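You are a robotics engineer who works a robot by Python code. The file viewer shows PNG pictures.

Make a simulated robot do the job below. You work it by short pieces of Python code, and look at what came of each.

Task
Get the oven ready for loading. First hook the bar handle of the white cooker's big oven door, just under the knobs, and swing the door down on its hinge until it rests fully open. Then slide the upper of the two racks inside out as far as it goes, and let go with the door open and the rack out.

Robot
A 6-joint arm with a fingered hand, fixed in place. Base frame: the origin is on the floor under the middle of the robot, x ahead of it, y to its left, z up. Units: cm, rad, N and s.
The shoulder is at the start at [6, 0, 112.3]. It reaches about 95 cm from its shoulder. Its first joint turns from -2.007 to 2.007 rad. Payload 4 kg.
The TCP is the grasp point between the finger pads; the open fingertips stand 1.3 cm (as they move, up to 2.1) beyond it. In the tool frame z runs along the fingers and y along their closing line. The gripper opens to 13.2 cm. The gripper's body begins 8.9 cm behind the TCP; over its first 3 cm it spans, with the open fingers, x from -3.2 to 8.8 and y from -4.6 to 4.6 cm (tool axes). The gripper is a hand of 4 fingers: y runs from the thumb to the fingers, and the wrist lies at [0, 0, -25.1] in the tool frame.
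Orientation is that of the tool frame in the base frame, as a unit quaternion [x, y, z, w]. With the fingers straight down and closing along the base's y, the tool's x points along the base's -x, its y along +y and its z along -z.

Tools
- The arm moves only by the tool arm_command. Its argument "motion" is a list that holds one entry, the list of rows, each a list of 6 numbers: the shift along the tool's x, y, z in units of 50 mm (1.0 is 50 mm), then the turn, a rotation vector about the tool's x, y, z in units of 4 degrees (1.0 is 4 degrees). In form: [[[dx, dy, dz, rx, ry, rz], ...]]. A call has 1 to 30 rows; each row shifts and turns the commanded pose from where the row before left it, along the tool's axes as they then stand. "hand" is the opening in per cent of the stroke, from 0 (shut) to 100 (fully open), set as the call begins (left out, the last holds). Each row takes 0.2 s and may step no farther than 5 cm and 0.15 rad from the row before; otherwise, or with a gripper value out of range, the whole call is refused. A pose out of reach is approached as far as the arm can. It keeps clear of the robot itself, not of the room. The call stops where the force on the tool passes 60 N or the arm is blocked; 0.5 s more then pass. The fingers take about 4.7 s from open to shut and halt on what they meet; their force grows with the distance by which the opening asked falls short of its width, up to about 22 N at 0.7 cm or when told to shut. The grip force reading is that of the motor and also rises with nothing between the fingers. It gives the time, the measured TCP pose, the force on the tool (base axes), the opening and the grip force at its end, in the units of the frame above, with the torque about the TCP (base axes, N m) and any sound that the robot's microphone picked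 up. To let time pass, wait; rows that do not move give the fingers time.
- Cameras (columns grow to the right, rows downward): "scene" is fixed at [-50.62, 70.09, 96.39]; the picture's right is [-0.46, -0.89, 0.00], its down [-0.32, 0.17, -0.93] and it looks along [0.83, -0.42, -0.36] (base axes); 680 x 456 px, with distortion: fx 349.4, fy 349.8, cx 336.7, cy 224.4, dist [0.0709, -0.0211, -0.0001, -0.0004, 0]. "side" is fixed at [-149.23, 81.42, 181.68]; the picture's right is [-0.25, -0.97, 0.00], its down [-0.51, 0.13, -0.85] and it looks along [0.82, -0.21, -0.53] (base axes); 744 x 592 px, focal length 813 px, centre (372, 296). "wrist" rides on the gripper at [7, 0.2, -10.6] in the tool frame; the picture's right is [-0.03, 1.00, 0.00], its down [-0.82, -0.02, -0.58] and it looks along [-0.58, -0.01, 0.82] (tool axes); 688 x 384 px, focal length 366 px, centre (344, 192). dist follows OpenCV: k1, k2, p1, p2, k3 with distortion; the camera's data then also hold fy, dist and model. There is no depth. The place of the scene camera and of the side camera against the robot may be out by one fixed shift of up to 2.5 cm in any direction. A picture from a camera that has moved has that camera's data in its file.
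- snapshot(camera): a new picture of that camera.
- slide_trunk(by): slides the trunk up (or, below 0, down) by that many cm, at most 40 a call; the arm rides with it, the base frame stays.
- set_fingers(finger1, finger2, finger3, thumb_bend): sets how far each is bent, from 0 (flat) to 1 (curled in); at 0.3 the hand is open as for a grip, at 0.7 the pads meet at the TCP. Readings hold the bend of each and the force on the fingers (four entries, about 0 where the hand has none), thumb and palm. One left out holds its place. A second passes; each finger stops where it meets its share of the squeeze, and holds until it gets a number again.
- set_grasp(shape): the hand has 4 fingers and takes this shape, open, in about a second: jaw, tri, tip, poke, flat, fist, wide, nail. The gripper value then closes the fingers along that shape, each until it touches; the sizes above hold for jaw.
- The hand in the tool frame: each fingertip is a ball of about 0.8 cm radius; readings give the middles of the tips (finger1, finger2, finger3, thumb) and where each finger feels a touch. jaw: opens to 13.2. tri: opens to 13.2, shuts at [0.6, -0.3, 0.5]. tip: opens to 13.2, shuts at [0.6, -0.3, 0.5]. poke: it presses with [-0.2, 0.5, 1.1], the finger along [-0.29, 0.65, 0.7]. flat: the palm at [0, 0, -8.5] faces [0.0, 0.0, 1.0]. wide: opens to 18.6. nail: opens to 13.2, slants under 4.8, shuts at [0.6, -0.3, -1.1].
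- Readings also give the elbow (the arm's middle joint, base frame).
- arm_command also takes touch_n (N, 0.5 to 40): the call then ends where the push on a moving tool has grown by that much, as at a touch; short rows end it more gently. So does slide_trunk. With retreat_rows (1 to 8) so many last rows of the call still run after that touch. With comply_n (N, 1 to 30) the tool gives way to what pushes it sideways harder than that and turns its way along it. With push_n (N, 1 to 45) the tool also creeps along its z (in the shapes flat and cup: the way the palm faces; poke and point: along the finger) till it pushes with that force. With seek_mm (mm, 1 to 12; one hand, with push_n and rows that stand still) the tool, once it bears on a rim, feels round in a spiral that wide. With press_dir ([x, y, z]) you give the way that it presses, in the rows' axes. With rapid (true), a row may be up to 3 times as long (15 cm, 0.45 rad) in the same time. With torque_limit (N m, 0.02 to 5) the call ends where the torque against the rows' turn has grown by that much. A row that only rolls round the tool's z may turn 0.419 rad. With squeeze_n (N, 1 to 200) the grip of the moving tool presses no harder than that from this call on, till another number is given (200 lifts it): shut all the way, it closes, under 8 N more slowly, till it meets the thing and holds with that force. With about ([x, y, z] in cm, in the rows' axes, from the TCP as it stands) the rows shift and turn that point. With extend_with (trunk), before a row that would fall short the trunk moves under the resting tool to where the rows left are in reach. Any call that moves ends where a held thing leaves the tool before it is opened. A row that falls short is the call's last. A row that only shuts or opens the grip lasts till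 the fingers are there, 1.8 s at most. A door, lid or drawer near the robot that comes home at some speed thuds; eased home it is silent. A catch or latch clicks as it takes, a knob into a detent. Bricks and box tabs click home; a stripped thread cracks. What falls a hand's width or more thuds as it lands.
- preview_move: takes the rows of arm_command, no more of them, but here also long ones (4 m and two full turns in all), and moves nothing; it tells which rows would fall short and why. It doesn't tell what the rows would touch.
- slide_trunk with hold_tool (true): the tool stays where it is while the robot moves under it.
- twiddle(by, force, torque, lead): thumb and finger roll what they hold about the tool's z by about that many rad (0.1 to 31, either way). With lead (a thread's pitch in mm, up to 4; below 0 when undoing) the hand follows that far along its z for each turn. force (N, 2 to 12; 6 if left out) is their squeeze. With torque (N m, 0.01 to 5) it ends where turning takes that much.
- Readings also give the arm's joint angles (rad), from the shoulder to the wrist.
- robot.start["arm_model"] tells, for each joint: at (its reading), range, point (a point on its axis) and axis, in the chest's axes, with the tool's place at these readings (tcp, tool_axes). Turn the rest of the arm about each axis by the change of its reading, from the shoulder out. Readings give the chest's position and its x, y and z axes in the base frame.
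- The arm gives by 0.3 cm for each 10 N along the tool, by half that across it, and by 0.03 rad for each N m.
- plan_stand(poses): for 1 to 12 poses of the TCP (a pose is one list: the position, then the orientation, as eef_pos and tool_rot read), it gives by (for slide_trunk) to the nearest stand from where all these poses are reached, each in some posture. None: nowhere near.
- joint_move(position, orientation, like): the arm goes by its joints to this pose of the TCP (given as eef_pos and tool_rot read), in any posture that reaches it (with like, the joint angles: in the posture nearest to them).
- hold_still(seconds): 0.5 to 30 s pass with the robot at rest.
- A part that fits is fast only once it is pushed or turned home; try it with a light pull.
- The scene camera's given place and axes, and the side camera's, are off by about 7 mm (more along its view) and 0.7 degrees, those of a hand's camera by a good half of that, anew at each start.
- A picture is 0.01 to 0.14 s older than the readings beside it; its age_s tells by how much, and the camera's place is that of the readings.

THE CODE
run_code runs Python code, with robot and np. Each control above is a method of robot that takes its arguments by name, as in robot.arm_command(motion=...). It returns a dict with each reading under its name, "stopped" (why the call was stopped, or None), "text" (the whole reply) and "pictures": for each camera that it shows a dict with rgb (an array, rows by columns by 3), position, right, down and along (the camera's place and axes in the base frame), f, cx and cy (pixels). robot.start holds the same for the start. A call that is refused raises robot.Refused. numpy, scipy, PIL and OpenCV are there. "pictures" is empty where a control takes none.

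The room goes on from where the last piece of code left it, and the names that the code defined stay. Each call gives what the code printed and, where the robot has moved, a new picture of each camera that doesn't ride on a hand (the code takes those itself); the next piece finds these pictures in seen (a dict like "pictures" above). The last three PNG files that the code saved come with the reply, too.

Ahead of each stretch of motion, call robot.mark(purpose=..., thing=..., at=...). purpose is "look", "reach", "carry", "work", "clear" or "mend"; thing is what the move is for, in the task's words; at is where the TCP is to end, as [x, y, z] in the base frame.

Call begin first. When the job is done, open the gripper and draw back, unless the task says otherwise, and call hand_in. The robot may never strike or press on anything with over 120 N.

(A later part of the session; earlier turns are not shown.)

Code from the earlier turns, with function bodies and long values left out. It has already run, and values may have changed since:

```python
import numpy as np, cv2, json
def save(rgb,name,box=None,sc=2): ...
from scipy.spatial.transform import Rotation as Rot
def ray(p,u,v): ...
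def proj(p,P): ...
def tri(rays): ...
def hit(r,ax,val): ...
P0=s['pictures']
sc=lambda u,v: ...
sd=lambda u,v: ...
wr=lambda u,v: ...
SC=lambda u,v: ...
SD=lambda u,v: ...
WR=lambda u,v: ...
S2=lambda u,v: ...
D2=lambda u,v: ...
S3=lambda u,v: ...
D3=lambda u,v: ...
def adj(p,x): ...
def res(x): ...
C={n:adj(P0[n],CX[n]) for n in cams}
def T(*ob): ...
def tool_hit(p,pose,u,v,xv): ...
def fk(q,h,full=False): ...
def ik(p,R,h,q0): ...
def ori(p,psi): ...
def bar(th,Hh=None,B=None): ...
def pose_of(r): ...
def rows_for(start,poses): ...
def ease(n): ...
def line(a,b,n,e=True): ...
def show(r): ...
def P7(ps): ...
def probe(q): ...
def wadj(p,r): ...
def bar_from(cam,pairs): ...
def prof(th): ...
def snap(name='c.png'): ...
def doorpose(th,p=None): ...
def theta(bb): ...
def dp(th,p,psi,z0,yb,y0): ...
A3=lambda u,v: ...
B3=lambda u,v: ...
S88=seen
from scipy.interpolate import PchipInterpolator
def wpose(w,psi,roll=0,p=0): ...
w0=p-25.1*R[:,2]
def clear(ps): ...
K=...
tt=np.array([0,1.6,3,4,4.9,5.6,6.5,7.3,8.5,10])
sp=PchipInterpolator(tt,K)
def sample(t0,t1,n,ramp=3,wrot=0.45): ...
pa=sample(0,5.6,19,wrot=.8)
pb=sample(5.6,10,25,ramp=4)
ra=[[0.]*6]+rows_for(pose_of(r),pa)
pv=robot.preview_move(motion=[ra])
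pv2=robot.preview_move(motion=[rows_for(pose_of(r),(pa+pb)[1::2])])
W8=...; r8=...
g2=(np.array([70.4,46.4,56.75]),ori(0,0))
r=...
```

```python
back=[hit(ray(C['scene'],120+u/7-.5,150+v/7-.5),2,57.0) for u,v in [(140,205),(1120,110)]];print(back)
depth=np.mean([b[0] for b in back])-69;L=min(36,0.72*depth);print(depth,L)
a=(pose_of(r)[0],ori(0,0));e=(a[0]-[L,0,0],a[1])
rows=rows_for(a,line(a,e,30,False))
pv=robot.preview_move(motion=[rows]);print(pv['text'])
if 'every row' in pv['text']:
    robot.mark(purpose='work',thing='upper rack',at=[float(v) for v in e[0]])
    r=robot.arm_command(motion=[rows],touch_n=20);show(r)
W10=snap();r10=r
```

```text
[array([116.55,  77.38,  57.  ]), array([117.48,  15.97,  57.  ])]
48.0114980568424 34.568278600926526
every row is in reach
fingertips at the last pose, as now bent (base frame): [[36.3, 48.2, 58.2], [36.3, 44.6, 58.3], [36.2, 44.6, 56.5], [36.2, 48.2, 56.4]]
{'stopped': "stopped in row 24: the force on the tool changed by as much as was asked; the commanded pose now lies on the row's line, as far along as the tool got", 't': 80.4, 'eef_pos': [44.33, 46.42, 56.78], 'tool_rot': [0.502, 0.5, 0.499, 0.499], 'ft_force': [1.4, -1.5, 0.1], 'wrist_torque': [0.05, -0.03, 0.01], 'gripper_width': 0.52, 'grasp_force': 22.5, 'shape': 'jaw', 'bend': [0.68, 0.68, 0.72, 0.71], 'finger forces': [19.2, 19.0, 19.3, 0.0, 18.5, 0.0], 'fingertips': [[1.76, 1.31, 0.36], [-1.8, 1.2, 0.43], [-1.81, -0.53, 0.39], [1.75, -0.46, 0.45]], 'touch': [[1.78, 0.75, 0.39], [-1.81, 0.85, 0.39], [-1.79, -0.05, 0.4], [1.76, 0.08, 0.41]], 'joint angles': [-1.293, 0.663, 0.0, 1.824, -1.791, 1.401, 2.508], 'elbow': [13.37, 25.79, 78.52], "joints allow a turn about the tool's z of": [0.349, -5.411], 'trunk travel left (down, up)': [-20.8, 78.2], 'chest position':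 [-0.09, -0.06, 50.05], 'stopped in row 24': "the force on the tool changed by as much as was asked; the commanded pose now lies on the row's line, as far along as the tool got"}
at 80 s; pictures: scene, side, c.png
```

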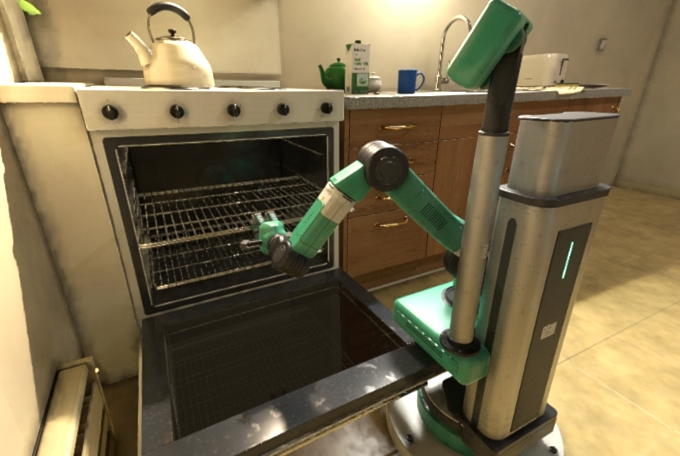

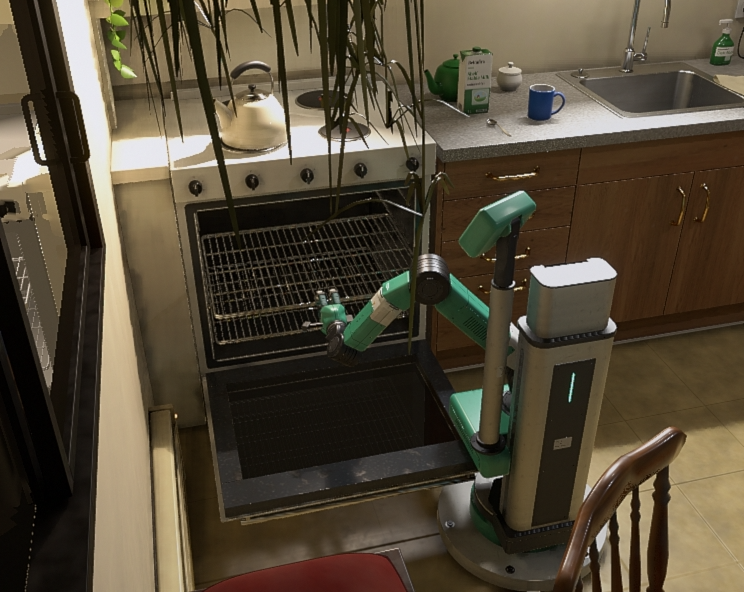

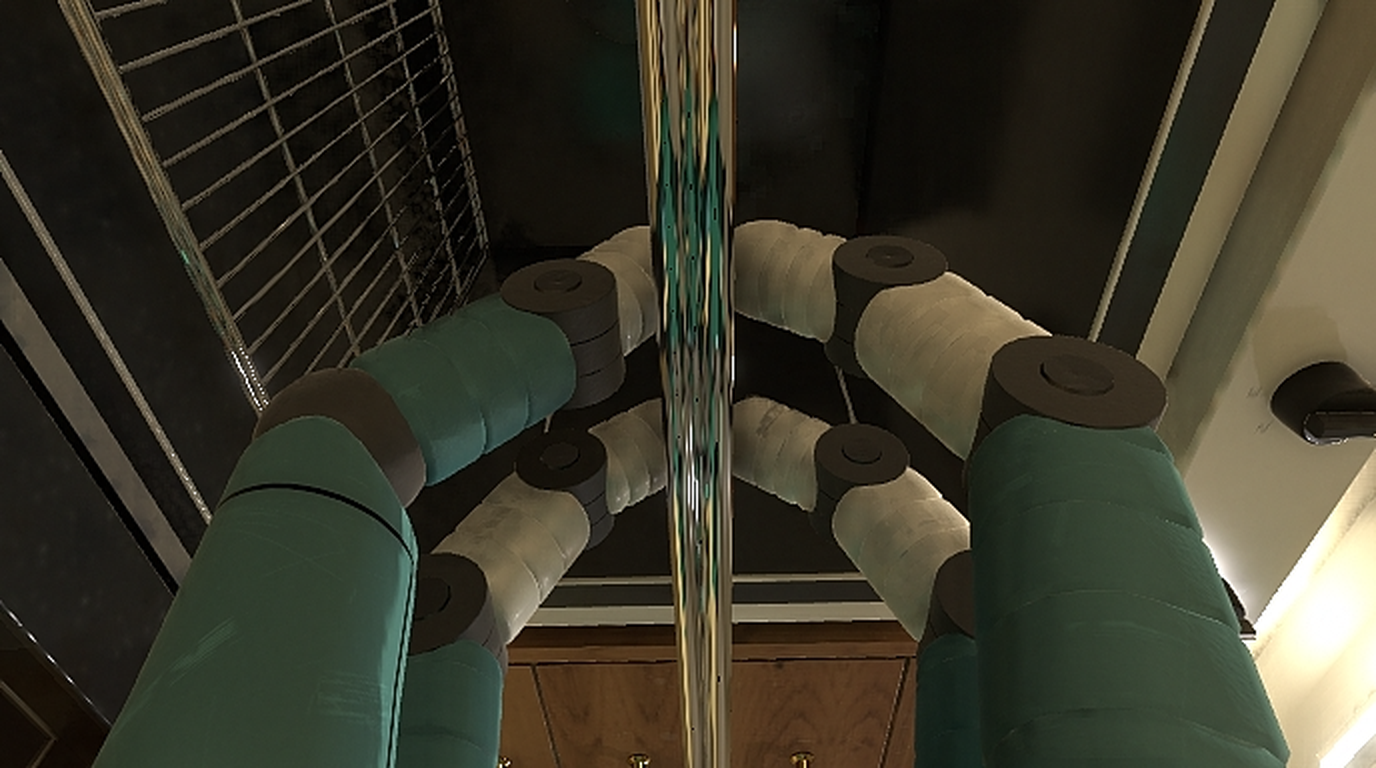

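```python
robot.mark(purpose='work',thing='upper rack',at=[43.4,46.4,56.8])
r=robot.arm_command(motion=[[[0,0,-0.03,0,0,0]]*7],touch_n=32);show(r)
r11=r
```

```text
{'stopped': None, 't': 82.1, 'eef_pos': [44.06, 46.31, 56.89], 'tool_rot': [0.502, 0.5, 0.498, 0.5], 'ft_force': [21.2, 0.4, 1.5], 'wrist_torque': [0.05, 0.07, 0.04], 'gripper_width': 0.51, 'grasp_force': 21.9, 'shape': 'jaw', 'bend': [0.68, 0.68, 0.72, 0.71], 'finger forces': [18.2, 18.0, 17.7, 0.0, 16.8, 0.0], 'fingertips': [[1.76, 1.31, 0.36], [-1.8, 1.2, 0.43], [-1.81, -0.53, 0.39], [1.75, -0.46, 0.45]], 'touch': [[1.81, 0.82, 0.38], [-1.71, 0.8, 0.44], [-1.75, 0.0, 0.47], [1.76, 0.02, 0.4]], 'joint angles': [-1.3, 0.661, 0.0, 1.824, -1.784, 1.407, 2.506], 'elbow': [13.07, 25.86, 78.54], "joints allow a turn about the tool's z of": [0.349, -5.411], 'trunk travel left (down, up)': [-20.8, 78.2], 'chest position': [-0.05, -0.05, 50.05]}
at 82 s; pictures: scene, side
```

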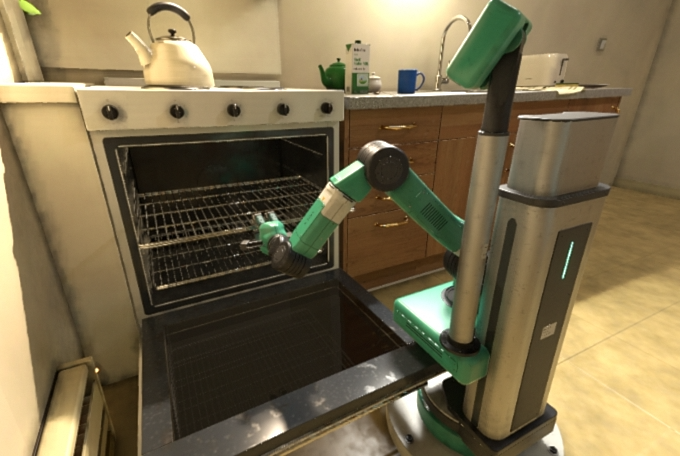

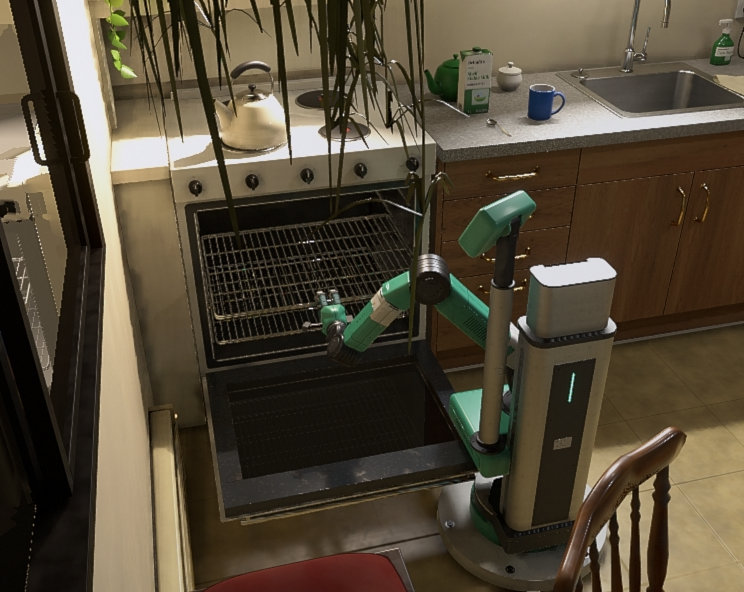

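```python
S_out=seen
a=(pose_of(r)[0]-[0.7,0,0],ori(0,0))
poses=[(a[0]+np.array([-18*t,0,6*t*t]),a[1]) for t in ease(14)]
rows=[[0.]*6]+rows_for(a,poses)
pv=robot.preview_move(motion=[rows]);print(pv['text'])
robot.mark(purpose='clear',thing='upper rack',at=[float(v) for v in poses[-1][0]])
r=robot.arm_command(motion=[rows[:1]],hand=100);show(r)
if r['gripper_width']>2.5 and 'every row' in pv['text']:
    r=robot.arm_command(motion=[rows[1:]]);show(r)
```

```text
every row is in reach
fingertips at the last pose, as now bent (base frame): [[25.6, 48.2, 64.2], [25.6, 44.6, 64.2], [25.6, 44.6, 62.4], [25.6, 48.2, 62.4]]
{'stopped': None, 't': 84.8, 'eef_pos': [44.22, 46.28, 56.85], 'tool_rot': [0.501, 0.5, 0.5, 0.499], 'ft_force': [0.5, 0.4, -0.3], 'mean force': [-0.01, -0.27, 0.19], 'wrist_torque': [-0.03, 0.01, 0.0], 'gripper_width': 13.15, 'grasp_force': 0.1, 'shape': 'jaw', 'bend': [0.3, 0.3, 0.3, 0.3], 'finger forces': [0.0, 0.0, 0.0, 0.1, 0.1, 0.0], 'fingertips': [[1.73, 7.39, 0.47], [-1.82, 7.3, 0.47], [-1.8, -7.36, 0.48], [1.8, -7.41, 0.39]], 'joint angles': [-1.297, 0.663, 0.0, 1.826, -1.789, 1.403, 2.508], 'elbow': [13.22, 25.87, 78.55], "joints allow a turn about the tool's z of": [0.349, -5.411], 'trunk travel left (down, up)': [-20.8, 78.2], 'chest position': [-0.09, -0.05, 50.05]}
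{'stopped': None, 't': 87.9, 'eef_pos': [25.28, 46.41, 62.93], 'tool_rot': [0.501, 0.5, 0.499, 0.499], 'ft_force': [-0.1, -0.2, -0.3], 'wrist_torque': [0.02, 0.01, 0.0], 'gripper_width': 13.12, 'grasp_force': 0.0, 'shape': 'jaw', 'bend': [0.3, 0.3, 0.3, 0.31], 'finger forces': [0.0, 0.0, 0.0, 0.0, 0.1, 0.0], 'fingertips': [[1.73, 7.39, 0.47], [-1.82, 7.3, 0.47], [-1.8, -7.36, 0.48], [1.8, -7.41, 0.39]], 'joint angles': [-1.696, 0.534, 0.0, 1.831, -1.48, 1.656, 2.368], 'elbow': [3.08, 23.33, 81.62], "joints allow a turn about the tool's z of": [0.524, -5.236], 'trunk travel left (down, up)': [-20.8, 78.2], 'chest position': [-0.09, -0.05, 50.05]}
at 88 s; pictures: scene, side
```

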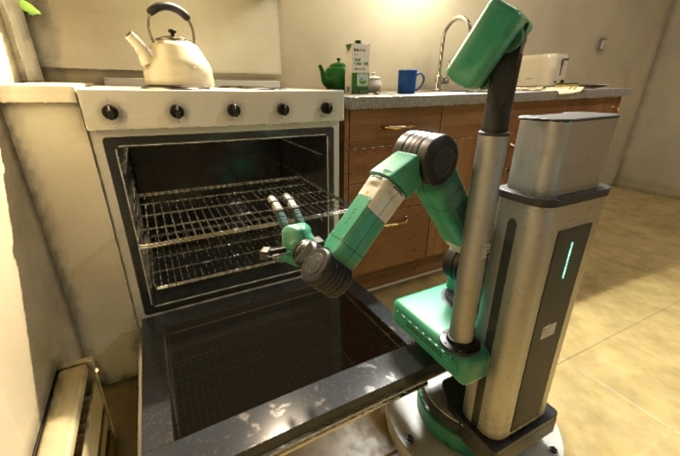

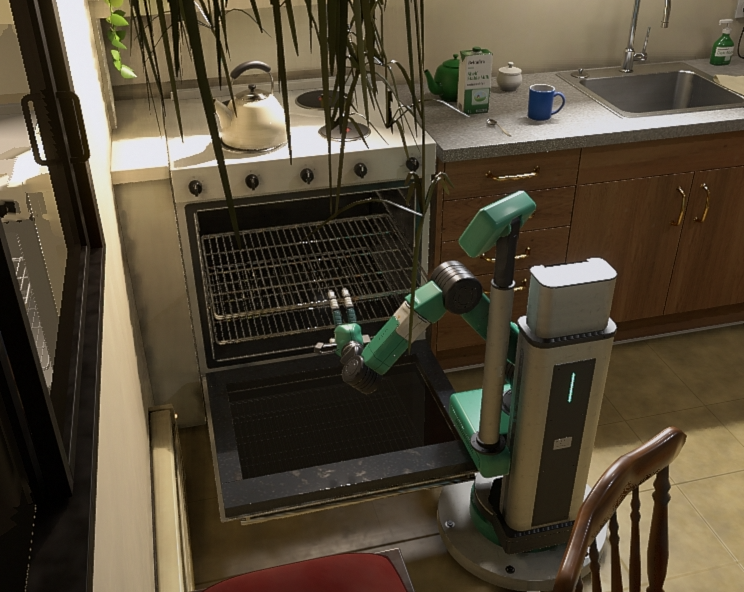

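```python
def shift(A,B,box):
    f=lambda I:cv2.cvtColor(np.ascontiguousarray(I[box[1]:box[3],box[0]:box[2]]),cv2.COLOR_RGB2GRAY).astype(np.float32)
    return np.round(cv2.phaseCorrelate(f(A),f(B))[0],2)
print('rack px',shift(S_out['side']['rgb'],seen['side']['rgb'],(208,228,304,324)))
print('door px',shift(S88['side']['rgb'],seen['side']['rgb'],(200,470,264,534)))
im=np.vstack([P0['scene']['rgb'][0:130,60:440],seen['scene']['rgb'][0:130,60:440]]);save(im,'a.png',None,3.5)
save(seen['side']['rgb'],'b.png',(160,140,520,540),2.8)
```

```text
rack px [-0.12  0.04]
door px [-0.01  0.09]
at 88 s; pictures: a.png, b.png
```

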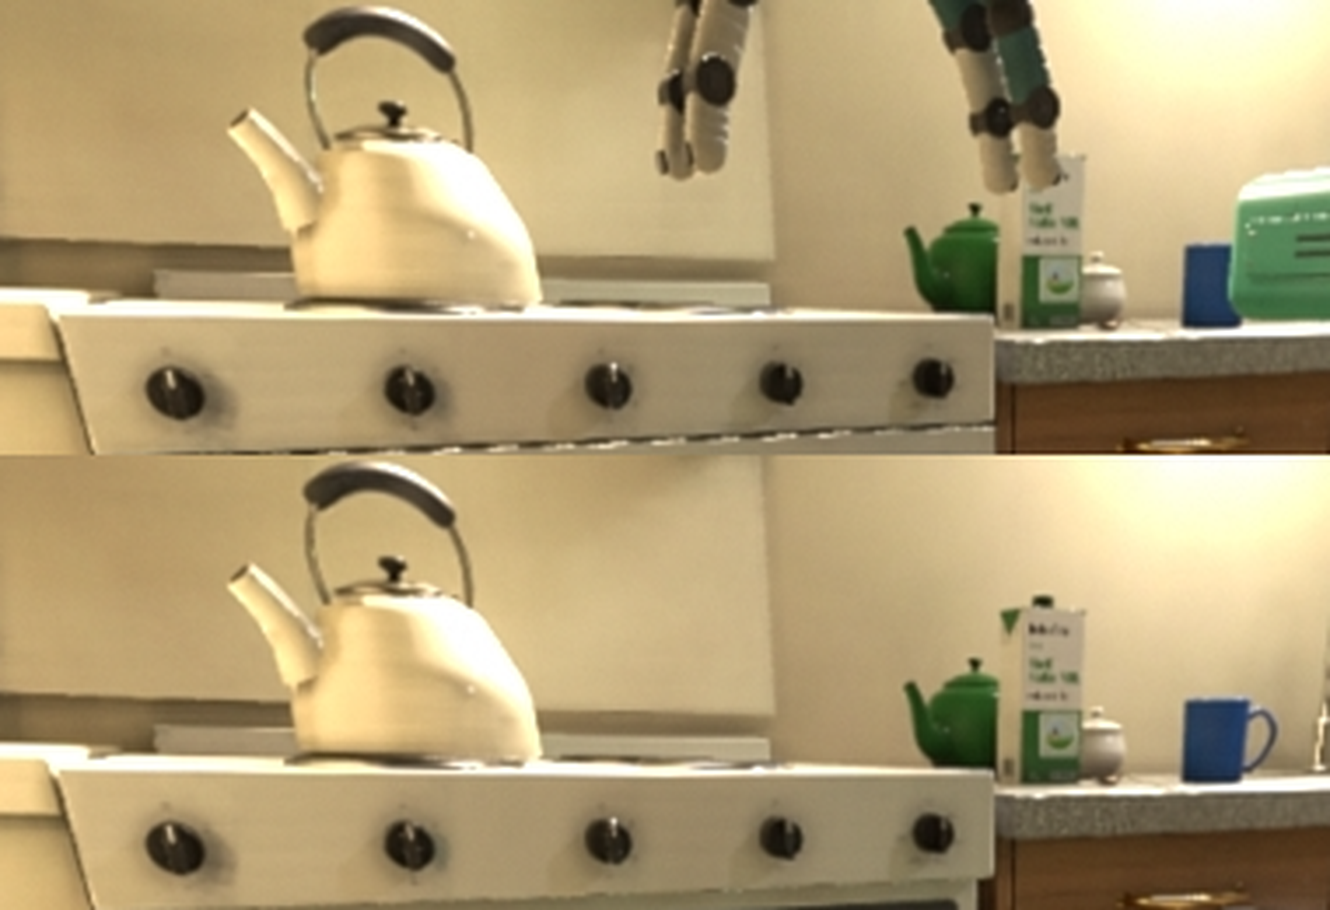

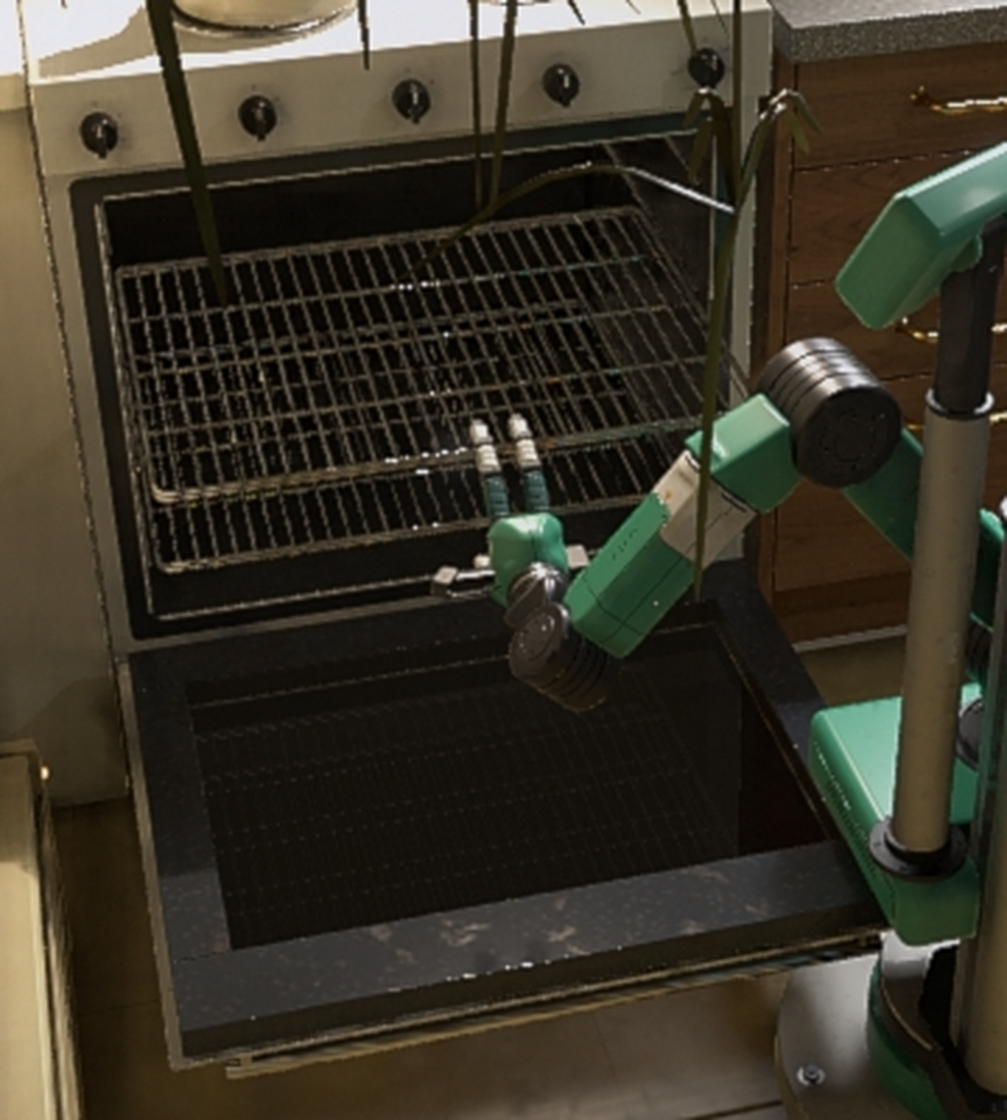

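Request:
hand_in()

```text
Handed in.
```

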